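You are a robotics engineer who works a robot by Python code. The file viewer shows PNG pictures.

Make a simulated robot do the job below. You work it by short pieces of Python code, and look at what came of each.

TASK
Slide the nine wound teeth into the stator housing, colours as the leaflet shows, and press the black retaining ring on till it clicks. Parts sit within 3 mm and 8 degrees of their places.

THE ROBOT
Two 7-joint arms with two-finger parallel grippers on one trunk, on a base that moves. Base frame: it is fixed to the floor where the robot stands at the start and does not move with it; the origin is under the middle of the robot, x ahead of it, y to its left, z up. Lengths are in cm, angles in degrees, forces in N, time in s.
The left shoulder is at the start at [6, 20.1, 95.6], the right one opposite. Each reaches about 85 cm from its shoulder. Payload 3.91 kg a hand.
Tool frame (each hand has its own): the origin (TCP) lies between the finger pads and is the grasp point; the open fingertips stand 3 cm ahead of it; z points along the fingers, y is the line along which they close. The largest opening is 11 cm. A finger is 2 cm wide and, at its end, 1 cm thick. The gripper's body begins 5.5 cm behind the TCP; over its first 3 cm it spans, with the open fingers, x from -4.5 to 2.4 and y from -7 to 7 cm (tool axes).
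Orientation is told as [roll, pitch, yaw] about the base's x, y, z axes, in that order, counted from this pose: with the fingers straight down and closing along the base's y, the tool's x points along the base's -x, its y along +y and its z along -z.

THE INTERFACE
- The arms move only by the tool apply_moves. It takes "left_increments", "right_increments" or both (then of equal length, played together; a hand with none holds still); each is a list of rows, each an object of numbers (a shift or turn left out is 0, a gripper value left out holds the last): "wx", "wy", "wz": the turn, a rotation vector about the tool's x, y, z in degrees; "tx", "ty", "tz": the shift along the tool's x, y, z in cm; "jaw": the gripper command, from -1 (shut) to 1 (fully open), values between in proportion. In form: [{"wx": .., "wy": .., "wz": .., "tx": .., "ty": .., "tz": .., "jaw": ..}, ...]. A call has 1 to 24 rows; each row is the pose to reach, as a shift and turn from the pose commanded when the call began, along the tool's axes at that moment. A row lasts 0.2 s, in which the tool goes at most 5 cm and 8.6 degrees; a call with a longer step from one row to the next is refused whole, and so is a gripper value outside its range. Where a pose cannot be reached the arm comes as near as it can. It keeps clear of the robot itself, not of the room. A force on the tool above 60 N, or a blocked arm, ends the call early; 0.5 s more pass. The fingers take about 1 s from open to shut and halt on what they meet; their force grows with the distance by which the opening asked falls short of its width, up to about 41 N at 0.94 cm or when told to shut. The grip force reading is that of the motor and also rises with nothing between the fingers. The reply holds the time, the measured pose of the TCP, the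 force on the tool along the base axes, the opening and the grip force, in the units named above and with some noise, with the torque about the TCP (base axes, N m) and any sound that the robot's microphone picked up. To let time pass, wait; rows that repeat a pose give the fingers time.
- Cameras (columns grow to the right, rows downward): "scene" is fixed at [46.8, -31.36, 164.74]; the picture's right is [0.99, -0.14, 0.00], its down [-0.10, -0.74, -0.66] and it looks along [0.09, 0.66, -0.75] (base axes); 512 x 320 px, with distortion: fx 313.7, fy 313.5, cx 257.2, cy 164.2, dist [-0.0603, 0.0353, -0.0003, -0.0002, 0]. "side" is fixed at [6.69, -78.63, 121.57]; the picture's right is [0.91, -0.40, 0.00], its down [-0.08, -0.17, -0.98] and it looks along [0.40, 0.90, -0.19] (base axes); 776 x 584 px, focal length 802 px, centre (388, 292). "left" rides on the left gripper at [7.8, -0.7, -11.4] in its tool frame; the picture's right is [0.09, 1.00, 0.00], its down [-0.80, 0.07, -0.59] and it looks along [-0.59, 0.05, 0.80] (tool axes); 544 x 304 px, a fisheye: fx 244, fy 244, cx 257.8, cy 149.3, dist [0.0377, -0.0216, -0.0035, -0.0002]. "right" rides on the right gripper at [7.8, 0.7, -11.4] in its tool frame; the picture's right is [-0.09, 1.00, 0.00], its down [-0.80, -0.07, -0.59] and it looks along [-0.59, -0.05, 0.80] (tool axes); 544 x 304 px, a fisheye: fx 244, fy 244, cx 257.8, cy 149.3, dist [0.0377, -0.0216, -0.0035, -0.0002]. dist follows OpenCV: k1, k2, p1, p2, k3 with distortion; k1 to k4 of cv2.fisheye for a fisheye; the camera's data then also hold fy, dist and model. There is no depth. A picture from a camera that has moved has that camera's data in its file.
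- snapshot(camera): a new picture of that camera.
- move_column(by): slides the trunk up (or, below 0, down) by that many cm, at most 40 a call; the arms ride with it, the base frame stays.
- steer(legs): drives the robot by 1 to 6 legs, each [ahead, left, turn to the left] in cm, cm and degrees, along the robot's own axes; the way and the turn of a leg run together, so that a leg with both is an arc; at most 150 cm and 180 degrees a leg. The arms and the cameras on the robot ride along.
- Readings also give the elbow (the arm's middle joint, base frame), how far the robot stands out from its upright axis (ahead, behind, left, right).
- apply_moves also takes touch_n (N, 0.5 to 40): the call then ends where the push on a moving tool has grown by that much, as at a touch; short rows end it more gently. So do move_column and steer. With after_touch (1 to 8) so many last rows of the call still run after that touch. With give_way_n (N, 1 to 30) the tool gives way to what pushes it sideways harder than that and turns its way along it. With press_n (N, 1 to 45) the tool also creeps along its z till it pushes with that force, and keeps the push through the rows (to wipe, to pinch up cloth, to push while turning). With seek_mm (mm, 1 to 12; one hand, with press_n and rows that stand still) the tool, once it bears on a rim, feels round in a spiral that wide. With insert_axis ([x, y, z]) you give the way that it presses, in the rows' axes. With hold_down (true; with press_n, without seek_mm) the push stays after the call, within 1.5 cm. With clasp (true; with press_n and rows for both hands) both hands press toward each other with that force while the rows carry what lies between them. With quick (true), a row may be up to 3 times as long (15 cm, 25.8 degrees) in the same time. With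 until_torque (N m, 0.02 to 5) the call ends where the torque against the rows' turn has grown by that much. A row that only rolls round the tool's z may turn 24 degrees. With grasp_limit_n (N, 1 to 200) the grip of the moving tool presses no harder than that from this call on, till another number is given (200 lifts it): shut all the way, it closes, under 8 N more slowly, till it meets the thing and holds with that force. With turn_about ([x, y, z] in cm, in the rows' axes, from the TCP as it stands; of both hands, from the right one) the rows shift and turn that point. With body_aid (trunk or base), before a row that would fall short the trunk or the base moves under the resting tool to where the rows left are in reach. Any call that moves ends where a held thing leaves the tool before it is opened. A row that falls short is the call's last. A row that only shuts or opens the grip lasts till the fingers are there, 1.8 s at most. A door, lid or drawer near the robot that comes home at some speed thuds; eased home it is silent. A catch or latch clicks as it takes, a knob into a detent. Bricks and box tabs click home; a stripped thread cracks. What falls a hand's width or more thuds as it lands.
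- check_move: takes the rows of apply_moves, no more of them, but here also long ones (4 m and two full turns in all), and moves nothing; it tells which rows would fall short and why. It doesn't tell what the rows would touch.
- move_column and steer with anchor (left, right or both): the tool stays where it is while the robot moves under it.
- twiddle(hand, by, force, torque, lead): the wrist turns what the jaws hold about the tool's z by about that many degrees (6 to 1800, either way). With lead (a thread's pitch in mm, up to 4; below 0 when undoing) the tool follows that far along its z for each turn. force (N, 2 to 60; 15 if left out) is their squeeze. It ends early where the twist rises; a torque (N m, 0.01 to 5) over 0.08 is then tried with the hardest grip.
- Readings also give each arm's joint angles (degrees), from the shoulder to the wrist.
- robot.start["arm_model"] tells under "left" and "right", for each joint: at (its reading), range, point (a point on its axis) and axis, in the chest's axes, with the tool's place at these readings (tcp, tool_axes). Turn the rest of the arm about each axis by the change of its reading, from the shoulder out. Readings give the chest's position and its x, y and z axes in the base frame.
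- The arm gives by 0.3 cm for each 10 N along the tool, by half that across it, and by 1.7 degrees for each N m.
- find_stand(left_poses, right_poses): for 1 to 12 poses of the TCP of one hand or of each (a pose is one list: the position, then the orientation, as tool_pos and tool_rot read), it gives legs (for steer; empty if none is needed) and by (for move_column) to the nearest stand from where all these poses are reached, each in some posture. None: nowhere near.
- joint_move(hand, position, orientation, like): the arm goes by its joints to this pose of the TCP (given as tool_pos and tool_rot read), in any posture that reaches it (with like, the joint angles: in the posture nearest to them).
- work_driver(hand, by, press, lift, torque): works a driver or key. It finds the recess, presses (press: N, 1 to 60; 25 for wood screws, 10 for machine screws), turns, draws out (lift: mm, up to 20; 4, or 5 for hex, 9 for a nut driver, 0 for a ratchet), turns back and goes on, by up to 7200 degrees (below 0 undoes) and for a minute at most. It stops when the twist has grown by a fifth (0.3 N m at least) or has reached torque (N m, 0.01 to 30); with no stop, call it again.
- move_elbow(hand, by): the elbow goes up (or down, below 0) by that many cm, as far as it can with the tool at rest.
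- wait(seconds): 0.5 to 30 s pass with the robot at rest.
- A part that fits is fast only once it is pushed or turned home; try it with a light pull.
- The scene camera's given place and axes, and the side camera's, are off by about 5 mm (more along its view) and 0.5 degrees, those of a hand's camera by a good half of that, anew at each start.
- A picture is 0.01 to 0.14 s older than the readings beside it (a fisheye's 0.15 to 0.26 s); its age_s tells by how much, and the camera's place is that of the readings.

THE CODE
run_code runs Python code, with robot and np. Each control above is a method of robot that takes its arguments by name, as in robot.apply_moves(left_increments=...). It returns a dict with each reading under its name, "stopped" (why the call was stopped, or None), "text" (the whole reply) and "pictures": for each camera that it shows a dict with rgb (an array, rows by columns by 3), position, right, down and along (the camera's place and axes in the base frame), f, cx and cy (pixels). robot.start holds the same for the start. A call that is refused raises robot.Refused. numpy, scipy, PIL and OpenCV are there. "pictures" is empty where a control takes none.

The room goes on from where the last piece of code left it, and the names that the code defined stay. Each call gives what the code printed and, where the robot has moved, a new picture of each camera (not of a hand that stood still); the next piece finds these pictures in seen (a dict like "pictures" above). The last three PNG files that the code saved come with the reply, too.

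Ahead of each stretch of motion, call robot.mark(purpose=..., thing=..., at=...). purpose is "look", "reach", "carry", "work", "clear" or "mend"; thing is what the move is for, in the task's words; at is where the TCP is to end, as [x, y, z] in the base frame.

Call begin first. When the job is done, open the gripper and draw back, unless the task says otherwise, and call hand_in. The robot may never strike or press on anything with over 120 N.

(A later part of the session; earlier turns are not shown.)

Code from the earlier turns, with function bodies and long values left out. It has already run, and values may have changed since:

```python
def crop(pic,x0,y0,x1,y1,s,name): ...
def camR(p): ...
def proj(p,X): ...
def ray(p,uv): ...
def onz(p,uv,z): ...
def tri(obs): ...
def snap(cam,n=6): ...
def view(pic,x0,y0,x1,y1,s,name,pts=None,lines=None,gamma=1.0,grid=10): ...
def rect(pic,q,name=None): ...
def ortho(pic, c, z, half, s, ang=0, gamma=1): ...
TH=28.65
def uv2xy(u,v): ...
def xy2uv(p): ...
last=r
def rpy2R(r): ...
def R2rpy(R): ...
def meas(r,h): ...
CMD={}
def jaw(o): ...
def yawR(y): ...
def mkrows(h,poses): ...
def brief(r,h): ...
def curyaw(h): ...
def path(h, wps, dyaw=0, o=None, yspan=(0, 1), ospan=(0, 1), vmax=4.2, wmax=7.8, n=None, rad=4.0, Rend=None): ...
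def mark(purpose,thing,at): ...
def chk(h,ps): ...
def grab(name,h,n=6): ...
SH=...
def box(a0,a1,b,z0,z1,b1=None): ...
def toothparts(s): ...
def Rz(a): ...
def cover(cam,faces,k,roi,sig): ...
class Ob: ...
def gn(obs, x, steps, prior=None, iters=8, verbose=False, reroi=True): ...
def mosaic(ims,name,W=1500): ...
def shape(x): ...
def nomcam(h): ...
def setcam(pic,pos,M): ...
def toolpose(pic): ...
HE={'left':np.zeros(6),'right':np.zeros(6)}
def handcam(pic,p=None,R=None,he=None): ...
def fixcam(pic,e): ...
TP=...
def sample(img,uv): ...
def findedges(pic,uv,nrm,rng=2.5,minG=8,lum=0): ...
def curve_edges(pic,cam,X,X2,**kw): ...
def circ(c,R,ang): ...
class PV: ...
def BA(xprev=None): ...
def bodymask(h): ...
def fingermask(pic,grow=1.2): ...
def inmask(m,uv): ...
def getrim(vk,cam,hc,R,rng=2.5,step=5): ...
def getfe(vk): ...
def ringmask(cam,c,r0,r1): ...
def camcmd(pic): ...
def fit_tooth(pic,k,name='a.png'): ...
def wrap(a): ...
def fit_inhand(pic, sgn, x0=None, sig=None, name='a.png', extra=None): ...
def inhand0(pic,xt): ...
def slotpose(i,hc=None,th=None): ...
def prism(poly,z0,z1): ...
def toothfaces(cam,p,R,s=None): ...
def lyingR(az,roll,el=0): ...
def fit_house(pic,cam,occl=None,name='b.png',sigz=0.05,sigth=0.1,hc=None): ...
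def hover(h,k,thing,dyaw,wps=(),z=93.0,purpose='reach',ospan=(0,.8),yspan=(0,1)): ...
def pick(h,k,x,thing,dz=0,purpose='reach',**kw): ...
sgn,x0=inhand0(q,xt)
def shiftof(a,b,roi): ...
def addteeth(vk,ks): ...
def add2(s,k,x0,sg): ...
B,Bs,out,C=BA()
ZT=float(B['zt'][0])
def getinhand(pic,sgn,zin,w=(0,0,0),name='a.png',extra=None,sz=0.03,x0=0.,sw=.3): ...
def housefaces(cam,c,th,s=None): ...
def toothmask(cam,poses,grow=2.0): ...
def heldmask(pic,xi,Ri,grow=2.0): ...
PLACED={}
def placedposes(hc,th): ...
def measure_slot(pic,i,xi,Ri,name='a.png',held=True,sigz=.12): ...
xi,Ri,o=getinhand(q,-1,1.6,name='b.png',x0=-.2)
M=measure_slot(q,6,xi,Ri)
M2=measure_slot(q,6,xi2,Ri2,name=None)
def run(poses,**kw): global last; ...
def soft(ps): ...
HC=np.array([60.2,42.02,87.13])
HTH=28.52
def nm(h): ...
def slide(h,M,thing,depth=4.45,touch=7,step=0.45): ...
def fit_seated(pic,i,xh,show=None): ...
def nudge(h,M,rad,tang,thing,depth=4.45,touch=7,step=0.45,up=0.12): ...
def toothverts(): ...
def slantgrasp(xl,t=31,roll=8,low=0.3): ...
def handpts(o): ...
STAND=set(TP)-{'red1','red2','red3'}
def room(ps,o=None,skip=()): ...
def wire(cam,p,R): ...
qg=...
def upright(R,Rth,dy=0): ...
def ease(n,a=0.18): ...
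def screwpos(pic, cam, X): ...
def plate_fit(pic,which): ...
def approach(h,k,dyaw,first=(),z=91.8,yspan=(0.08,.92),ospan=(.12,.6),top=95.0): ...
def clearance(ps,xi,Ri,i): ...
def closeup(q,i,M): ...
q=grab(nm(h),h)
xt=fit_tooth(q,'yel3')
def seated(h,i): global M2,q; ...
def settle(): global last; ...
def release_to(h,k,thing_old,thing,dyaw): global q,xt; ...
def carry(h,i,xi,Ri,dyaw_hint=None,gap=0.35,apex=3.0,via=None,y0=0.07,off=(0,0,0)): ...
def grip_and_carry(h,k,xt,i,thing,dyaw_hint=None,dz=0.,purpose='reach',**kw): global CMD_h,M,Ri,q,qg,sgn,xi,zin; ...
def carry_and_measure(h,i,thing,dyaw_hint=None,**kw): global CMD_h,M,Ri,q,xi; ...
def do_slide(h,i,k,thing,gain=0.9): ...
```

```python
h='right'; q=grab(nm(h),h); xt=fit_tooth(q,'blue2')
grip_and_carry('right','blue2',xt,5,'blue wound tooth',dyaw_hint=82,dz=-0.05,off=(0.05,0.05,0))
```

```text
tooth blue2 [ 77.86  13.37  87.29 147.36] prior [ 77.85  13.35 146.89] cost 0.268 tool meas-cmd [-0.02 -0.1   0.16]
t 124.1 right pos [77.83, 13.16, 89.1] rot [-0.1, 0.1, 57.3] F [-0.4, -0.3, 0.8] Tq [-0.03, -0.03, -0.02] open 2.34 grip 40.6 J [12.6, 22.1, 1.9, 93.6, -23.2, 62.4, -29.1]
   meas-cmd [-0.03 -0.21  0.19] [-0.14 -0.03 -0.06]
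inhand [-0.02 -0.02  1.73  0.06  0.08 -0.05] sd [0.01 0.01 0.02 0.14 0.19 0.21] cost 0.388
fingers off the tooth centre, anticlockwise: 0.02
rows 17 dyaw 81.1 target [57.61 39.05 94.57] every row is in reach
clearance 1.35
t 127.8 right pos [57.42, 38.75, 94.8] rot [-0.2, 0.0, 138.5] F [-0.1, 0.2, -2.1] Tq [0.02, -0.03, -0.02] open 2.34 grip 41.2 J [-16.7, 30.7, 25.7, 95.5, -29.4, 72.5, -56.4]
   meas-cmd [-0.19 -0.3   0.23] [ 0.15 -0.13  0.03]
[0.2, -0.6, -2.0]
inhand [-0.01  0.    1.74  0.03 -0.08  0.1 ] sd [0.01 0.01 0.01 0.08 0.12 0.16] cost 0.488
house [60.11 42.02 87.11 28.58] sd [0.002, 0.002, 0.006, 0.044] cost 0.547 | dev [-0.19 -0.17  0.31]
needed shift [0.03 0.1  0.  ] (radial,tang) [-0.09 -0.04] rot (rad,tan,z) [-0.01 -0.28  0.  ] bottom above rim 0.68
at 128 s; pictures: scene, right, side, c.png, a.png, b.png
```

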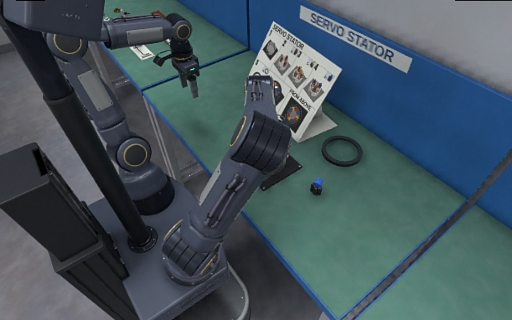

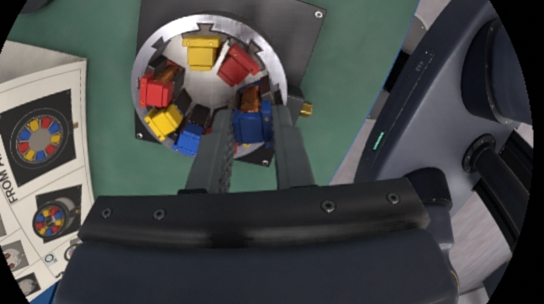

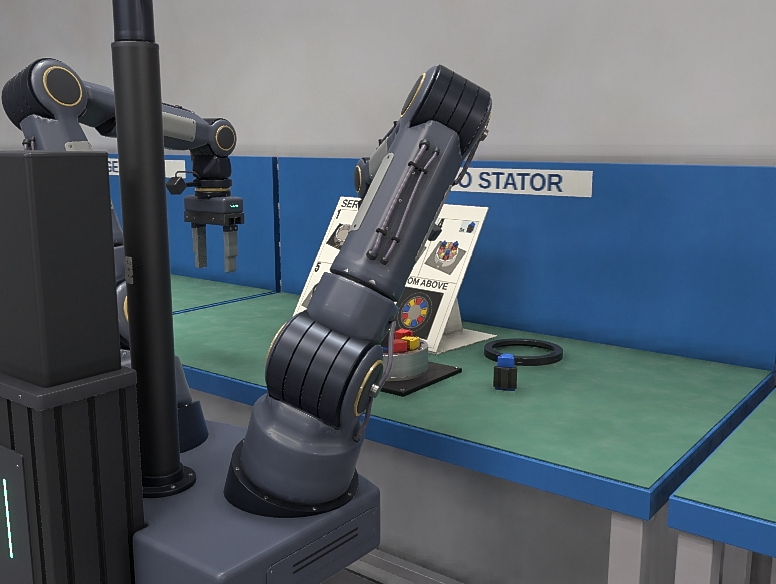

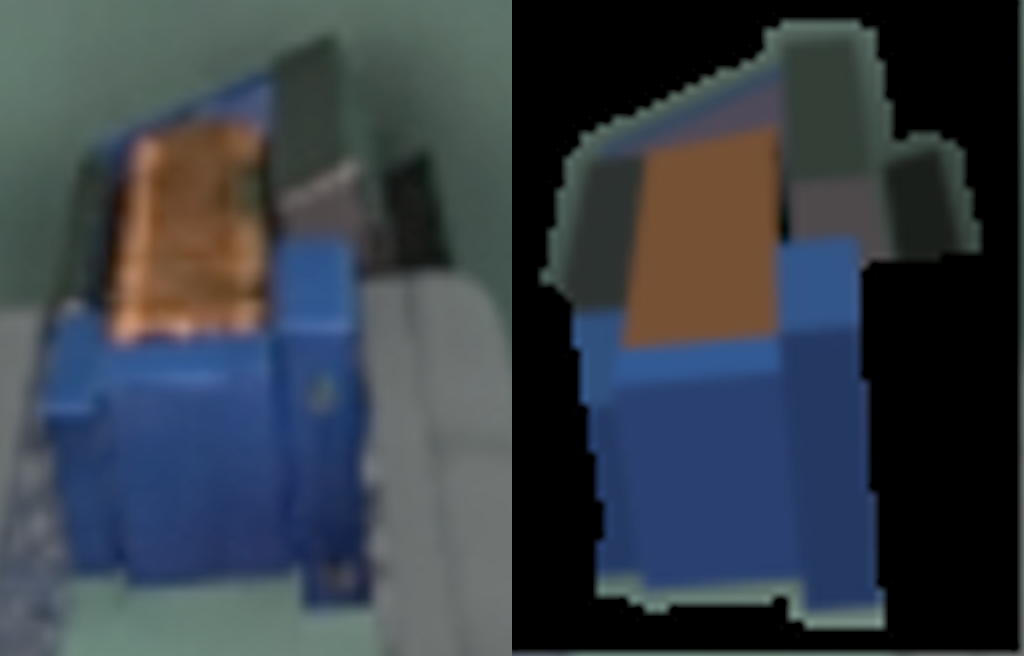

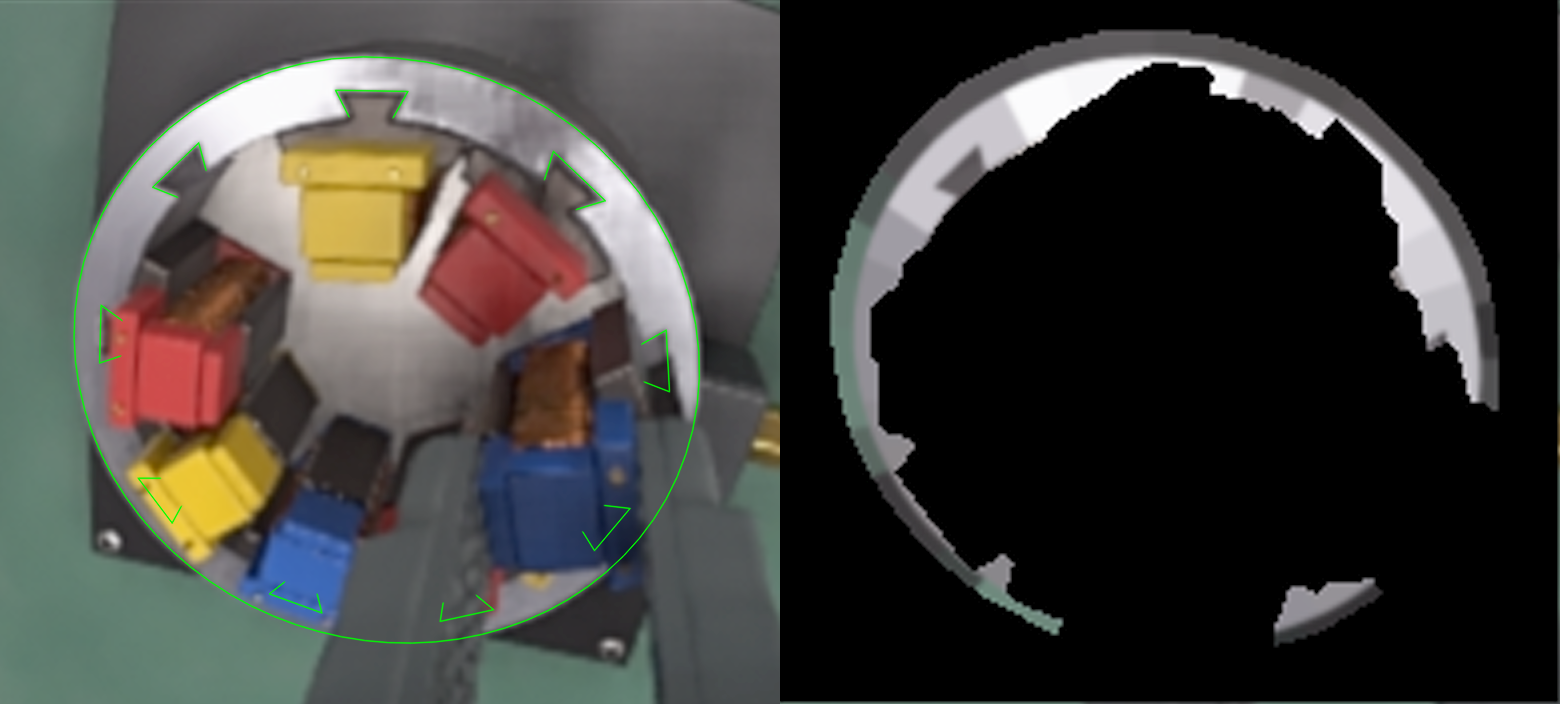

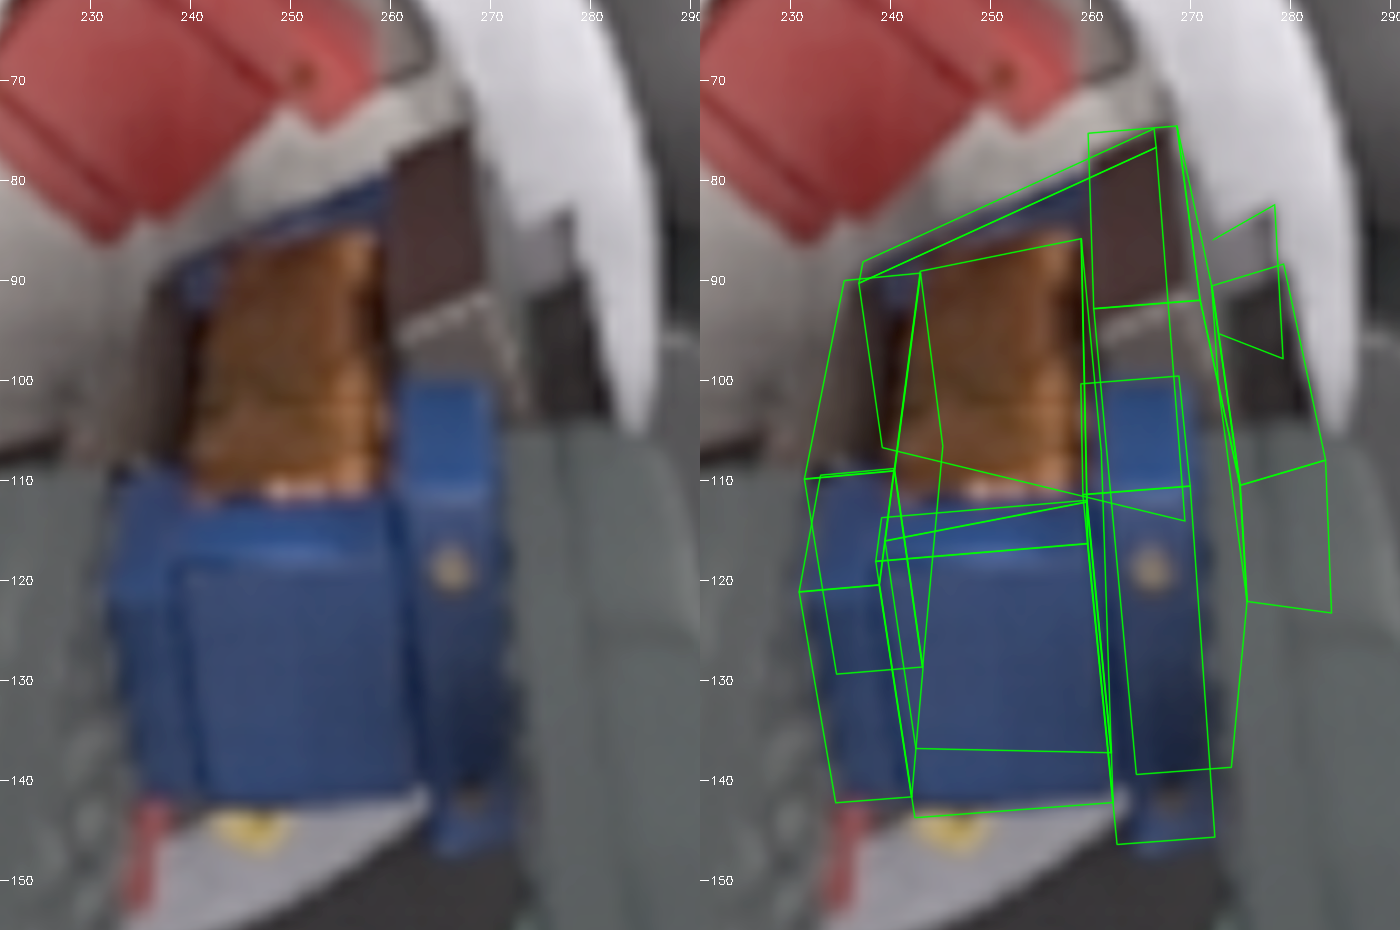

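```python
if do_slide('right',5,'blue2','blue wound tooth'):
    c=CMD['right']; b=np.r_[TP['blue1'][:2],89.]; s8=slotpose(8)[0]
    for y0,y1 in((141.6,258.5),(-38.4,78.5)):
        seq=[(c['p']+[0,0,5],c['R'],None),(b+[0,0,6],yawR((138.5+y0)/2),None),(b+[0,0,5],yawR(y0),None),(b,yawR(y0),None),(b+[0,0,8],yawR(y0+10),None),(s8+[0,0,10],yawR(y1),None),(s8+[0,0,3.2],yawR(y1),None)]
        print(y0,chk('right',seq))
    print([l for l in last['text'].split('\n') if 'allow' in l])
```

```text
t 131.2 right pos [57.63, 39.14, 90.57] rot [0.1, 0.3, 138.6] F [-0.2, -1.4, -0.9] Tq [-0.01, -0.09, 0.03] open 2.34 grip 41.4 J [-16.3, 34.3, 23.8, 98.9, -32.1, 66.4, -54.6]
   meas-cmd [-0.02 -0.02  0.  ] [-0.13 -0.29  0.13]
    ["stopped in row 12 (right hand): the force on the tool changed by as much as was asked; the commanded pose now lies on the row's line, as far along as the tool got"]
house [60.24 42.1  87.12 28.45] sd [0.002, 0.002, 0.006, 0.039] cost 0.456 | dev [ 0.05 -0.03 -0.05]
needed shift [-0.13  0.    0.  ] (radial,tang) [ 0.08 -0.1 ] rot (rad,tan,z) [-0.36  0.09 -0.18] bottom above rim -3.69
kinematic depth 3.7
SEATED
141.6 every row is in reach
-38.4 every row is in reach
["right joints allow a turn about the tool's z of: [300.0, -140.0]"]
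at 131 s; pictures: scene, right, side, a.png
```

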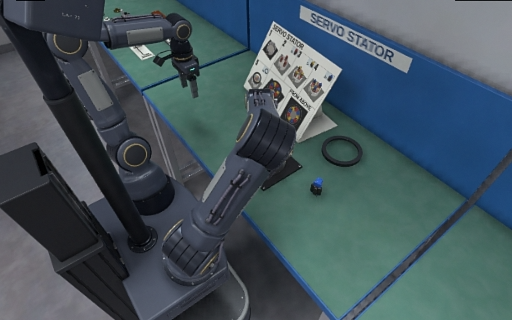

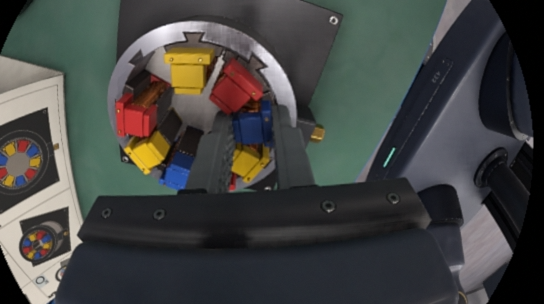

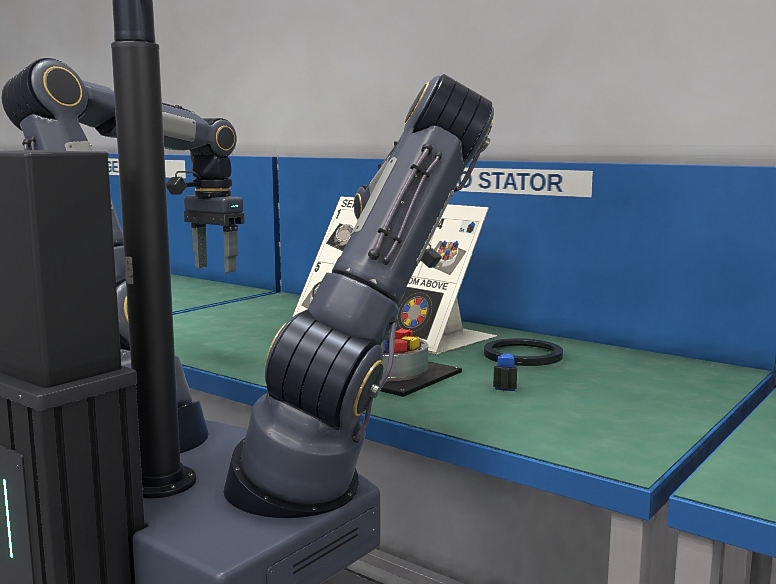

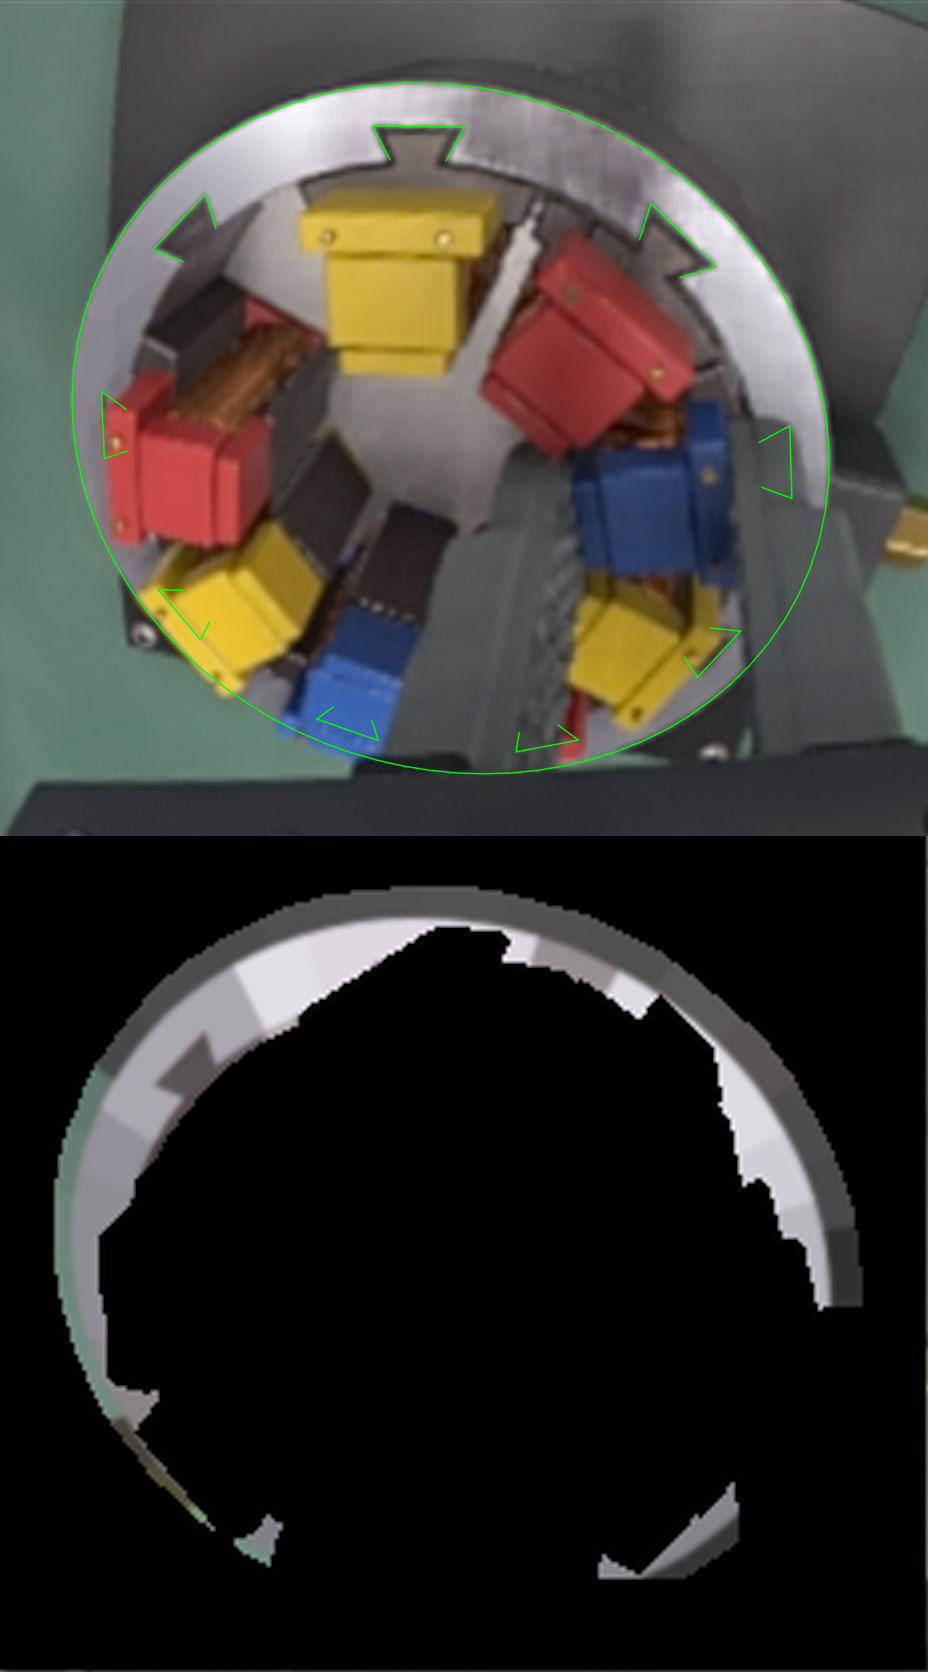

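```python
release_to('right','blue1','blue wound tooth','blue wound tooth',wrap(TP['blue1'][2]-90-curyaw('right')))
```

```text
9 every row is in reach {}
t 132.0 right pos [57.49, 39.12, 90.51] rot [0.2, 0.3, 138.6] F [0.5, 0.0, 0.5] Tq [0.0, 0.01, -0.03] open 3.35 grip 0.0 J [-16.4, 34.4, 23.8, 98.7, -32.1, 66.5, -54.6]
   meas-cmd [-0.16 -0.04 -0.06] [-0.21 -0.22  0.13]
    {'left_mean force': [0.04, -0.06, 0.12], 'right_mean force': [0.8, -1.68, -0.28]}
t 134.1 right pos [74.28, 27.14, 91.84] rot [-0.2, -0.1, 141.6] F [-0.3, -0.2, 0.2] Tq [0.01, 0.01, 0.04] open 4.4 grip 0.0 J [6.2, 29.5, 20.0, 88.2, -31.1, 70.8, -89.1]
   meas-cmd [-0.15 -0.1   0.  ] [ 0.22 -0.05 -0.02]
tooth blue1 [  74.45   27.28   87.31 -129.26] prior [  74.43   27.24 -128.38] cost 0.243 tool meas-cmd [ 0.   -0.06  0.03]
at 135 s; pictures: scene, right, side, a.png
```

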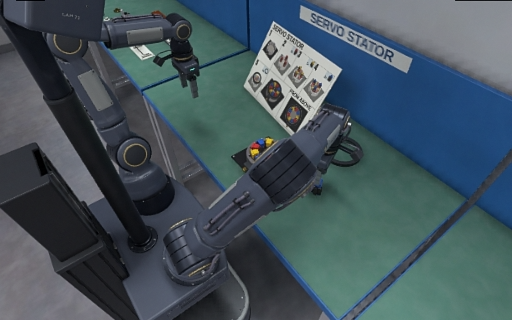

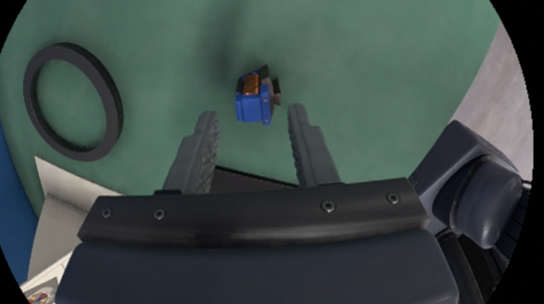

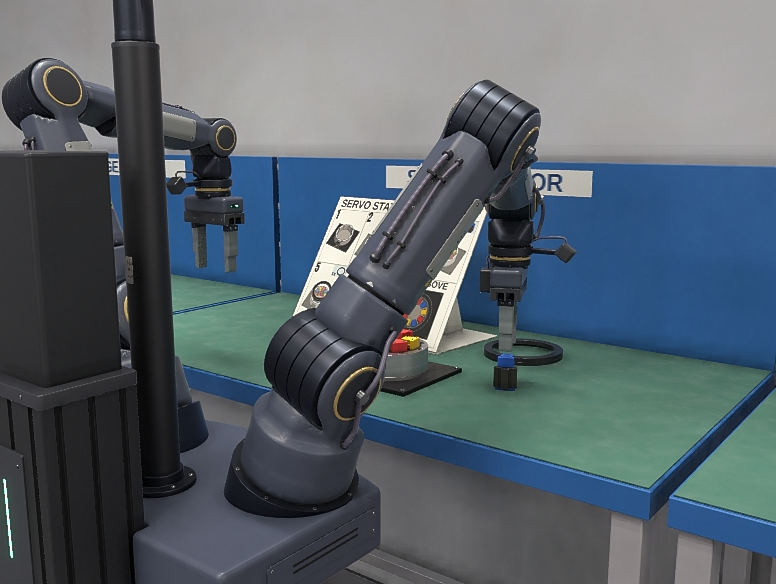

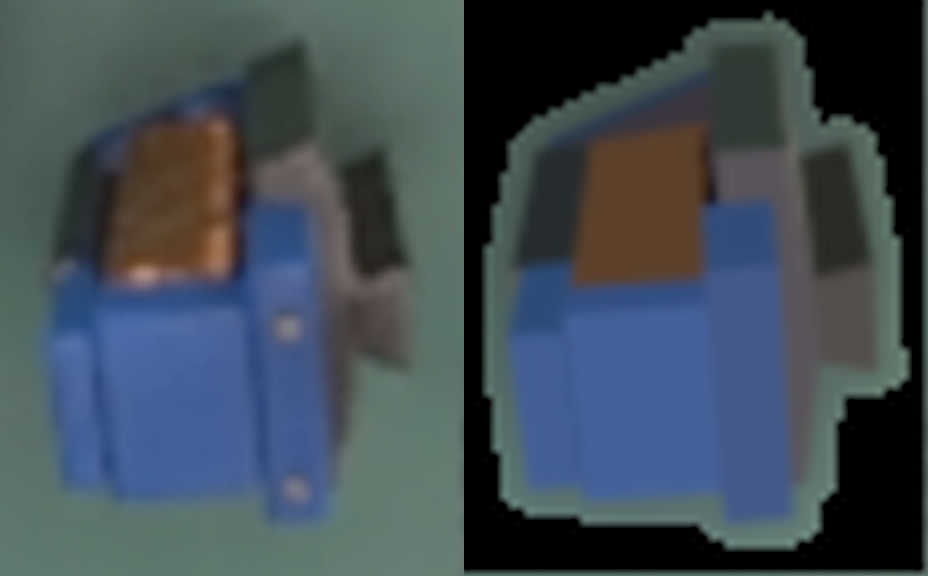

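```python
VR={'ringview':q}
_chk=chk
def chk(h,ps):
    t=_chk(h,ps)
    if 'every row is in reach' not in t: raise RuntimeError(t)
    return t
grip_and_carry('right','blue1',xt,8,'blue wound tooth',dyaw_hint=117,dz=-0.02,off=(0.05,0.08,0))
```

```text
t 136.6 right pos [74.45, 27.12, 88.96] rot [0.0, -0.1, 140.8] F [-0.4, 1.1, -0.4] Tq [0.01, -0.02, -0.03] open 2.33 grip 41.0 J [6.7, 31.7, 18.8, 90.6, -32.4, 66.4, -87.3]
   meas-cmd [ 0.   -0.16  0.02] [0.06 0.08 0.06]
inhand [-0.02  0.01  1.64  0.13  0.   -0.18] sd [0.01 0.01 0.02 0.15 0.19 0.23] cost 0.32
fingers off the tooth centre, anticlockwise: 0.02
rows 23 dyaw 117.6 target [64.16 41.33 94.48] every row is in reach
clearance 1.31
t 141.5 right pos [63.92, 41.27, 94.57] rot [-0.1, 0.1, -101.5] F [-0.5, 0.1, -1.5] Tq [-0.02, 0.0, 0.01] open 2.33 grip 41.5 J [2.5, 47.2, 53.8, 82.6, -50.1, 86.7, -171.8]
   meas-cmd [-0.24 -0.06  0.09] [0.12 0.08 0.16]
[0.1, -0.8, -2.4]
inhand [-0.02  0.01  1.64  0.12 -0.26 -0.13] sd [0.01 0.01 0.01 0.08 0.12 0.16] cost 0.481
house [60.17 41.99 87.06 28.44] sd [0.002, 0.001, 0.004, 0.062] cost 0.309 | dev [-0.11 -0.04  0.08]
needed shift [ 0.05 -0.11  0.  ] (radial,tang) [ 0.07 -0.1 ] rot (rad,tan,z) [-0.13 -0.23 -0.25] bottom above rim 0.5
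at 142 s; pictures: scene, right, side, c.png, a.png, b.png
```

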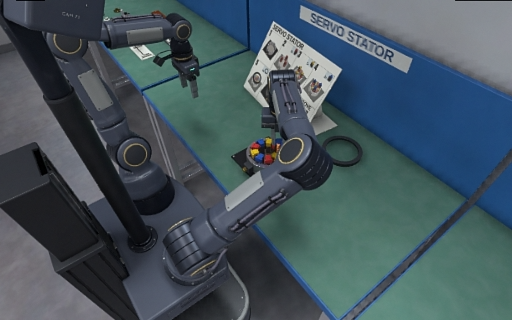

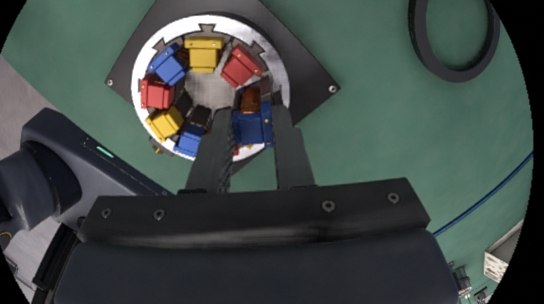

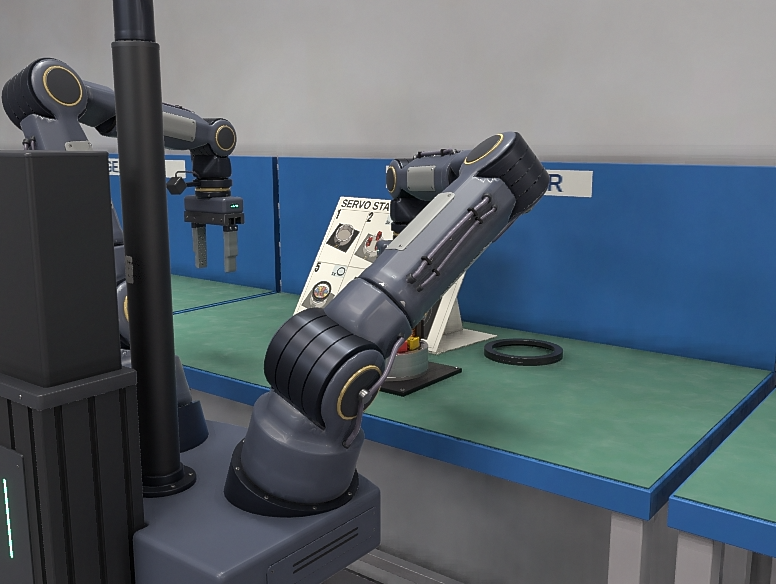

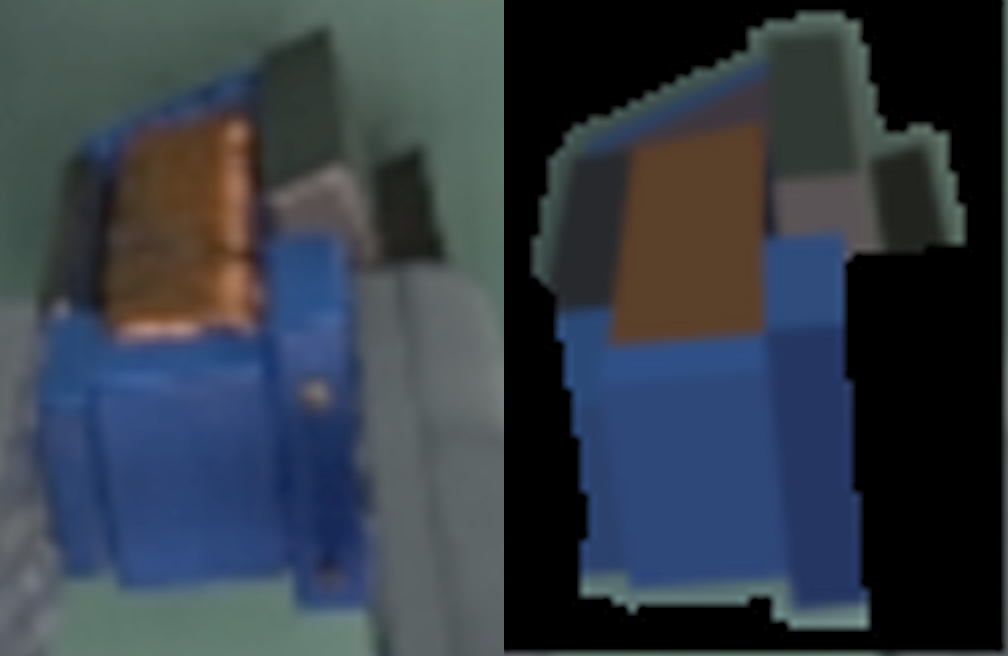

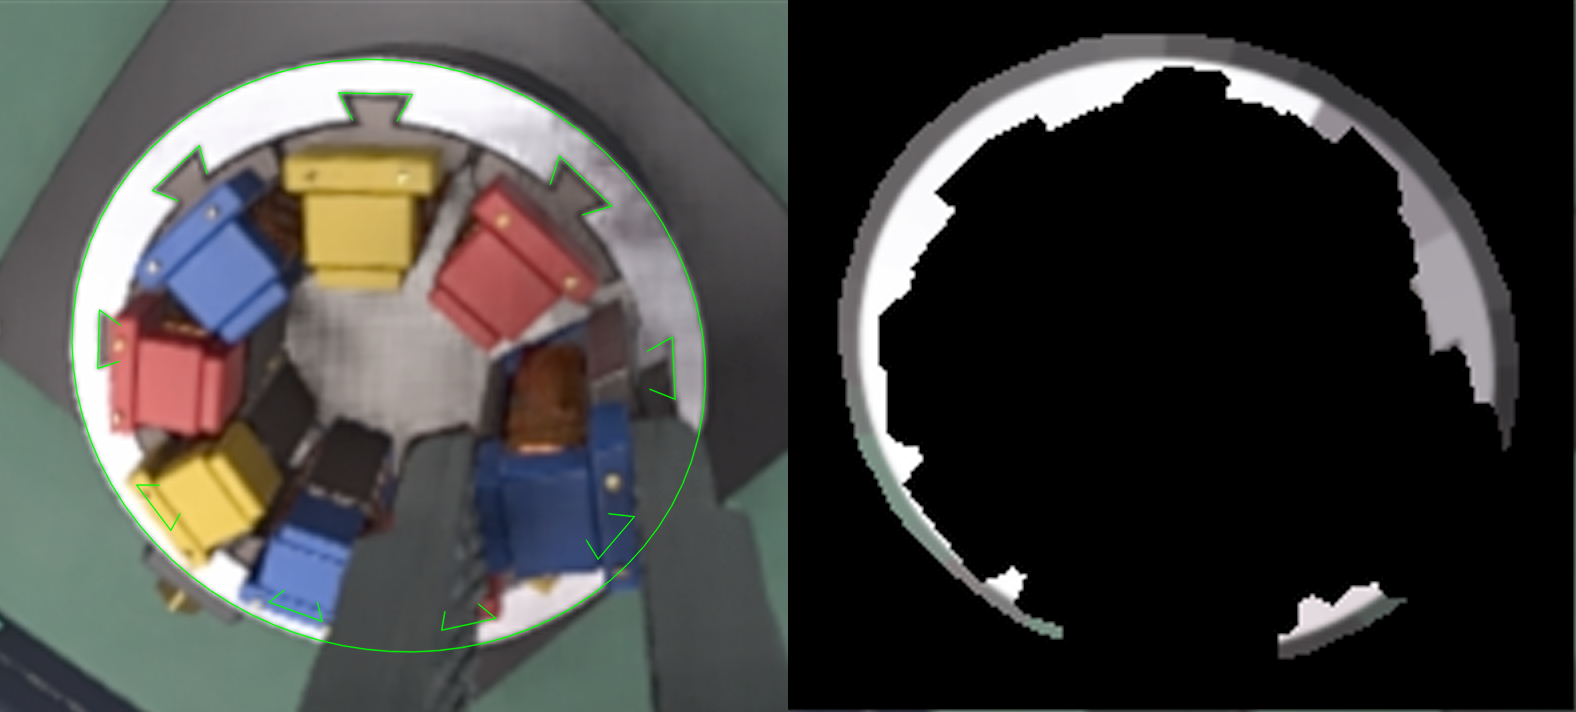

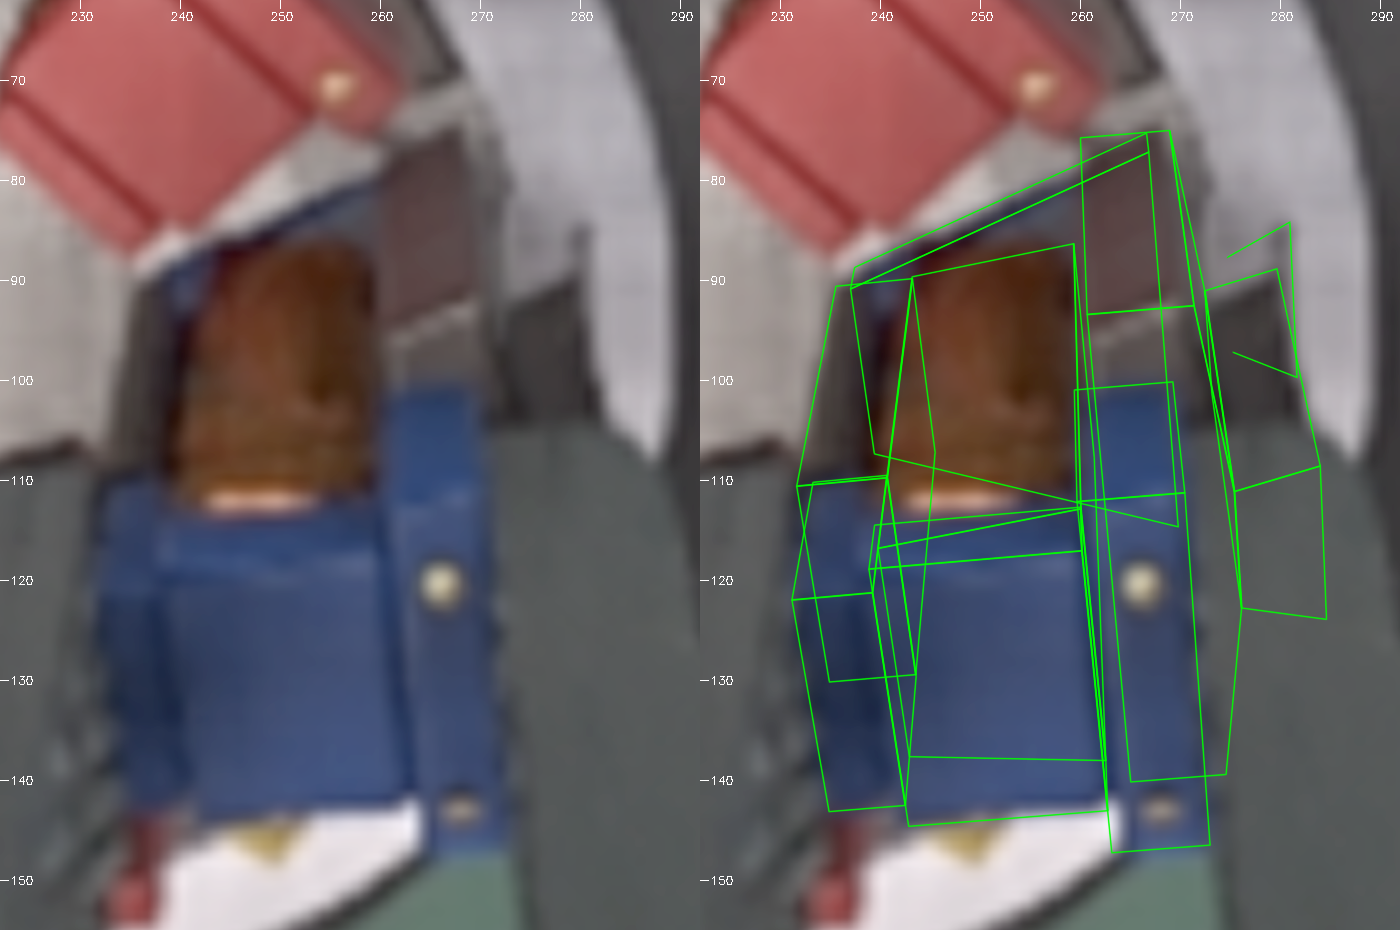

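```python
VR['ring2']=q
ok=do_slide('right',8,'blue1','blue wound tooth',gain=.85)
VR['ring3']=q
S=snap('side',10); VR['side']=fixcam(S,B['esd']); S=snap('scene',10); VR['scene']=fixcam(S,B['esc'])
mosaic([view(VR['ringview'],15,35,130,170,7,None,gamma=.55),view(VR['ring2'],400,0,510,90,7,None,gamma=.55)],'b.png',W=1700)
view(VR['side'],478,330,570,372,16,'c.png',gamma=.5)
```

```text
t 145.0 right pos [64.14, 41.12, 90.39] rot [0.3, 0.2, -102.0] F [-0.5, 1.1, -0.2] Tq [0.02, -0.01, -0.02] open 2.33 grip 41.0 J [3.6, 49.5, 51.3, 86.7, -52.7, 81.1, -169.5]
   meas-cmd [-0.04 -0.14  0.  ] [ 0.26 -0.2  -0.16]
    ["stopped in row 12 (right hand): the force on the tool changed by as much as was asked; the commanded pose now lies on the row's line, as far along as the tool got"]
house [60.17 41.93 87.15 28.4 ] sd [0.002, 0.001, 0.005, 0.057] cost 0.273 | dev [-0.06 -0.06  0.02]
needed shift [-0.08 -0.05  0.  ] (radial,tang) [-0.06 -0.06] rot (rad,tan,z) [-0.12  0.16  0.22] bottom above rim -3.75
kinematic depth 3.72
SEATED
at 145 s; pictures: scene, right, side, a.png, b.png, c.png
```

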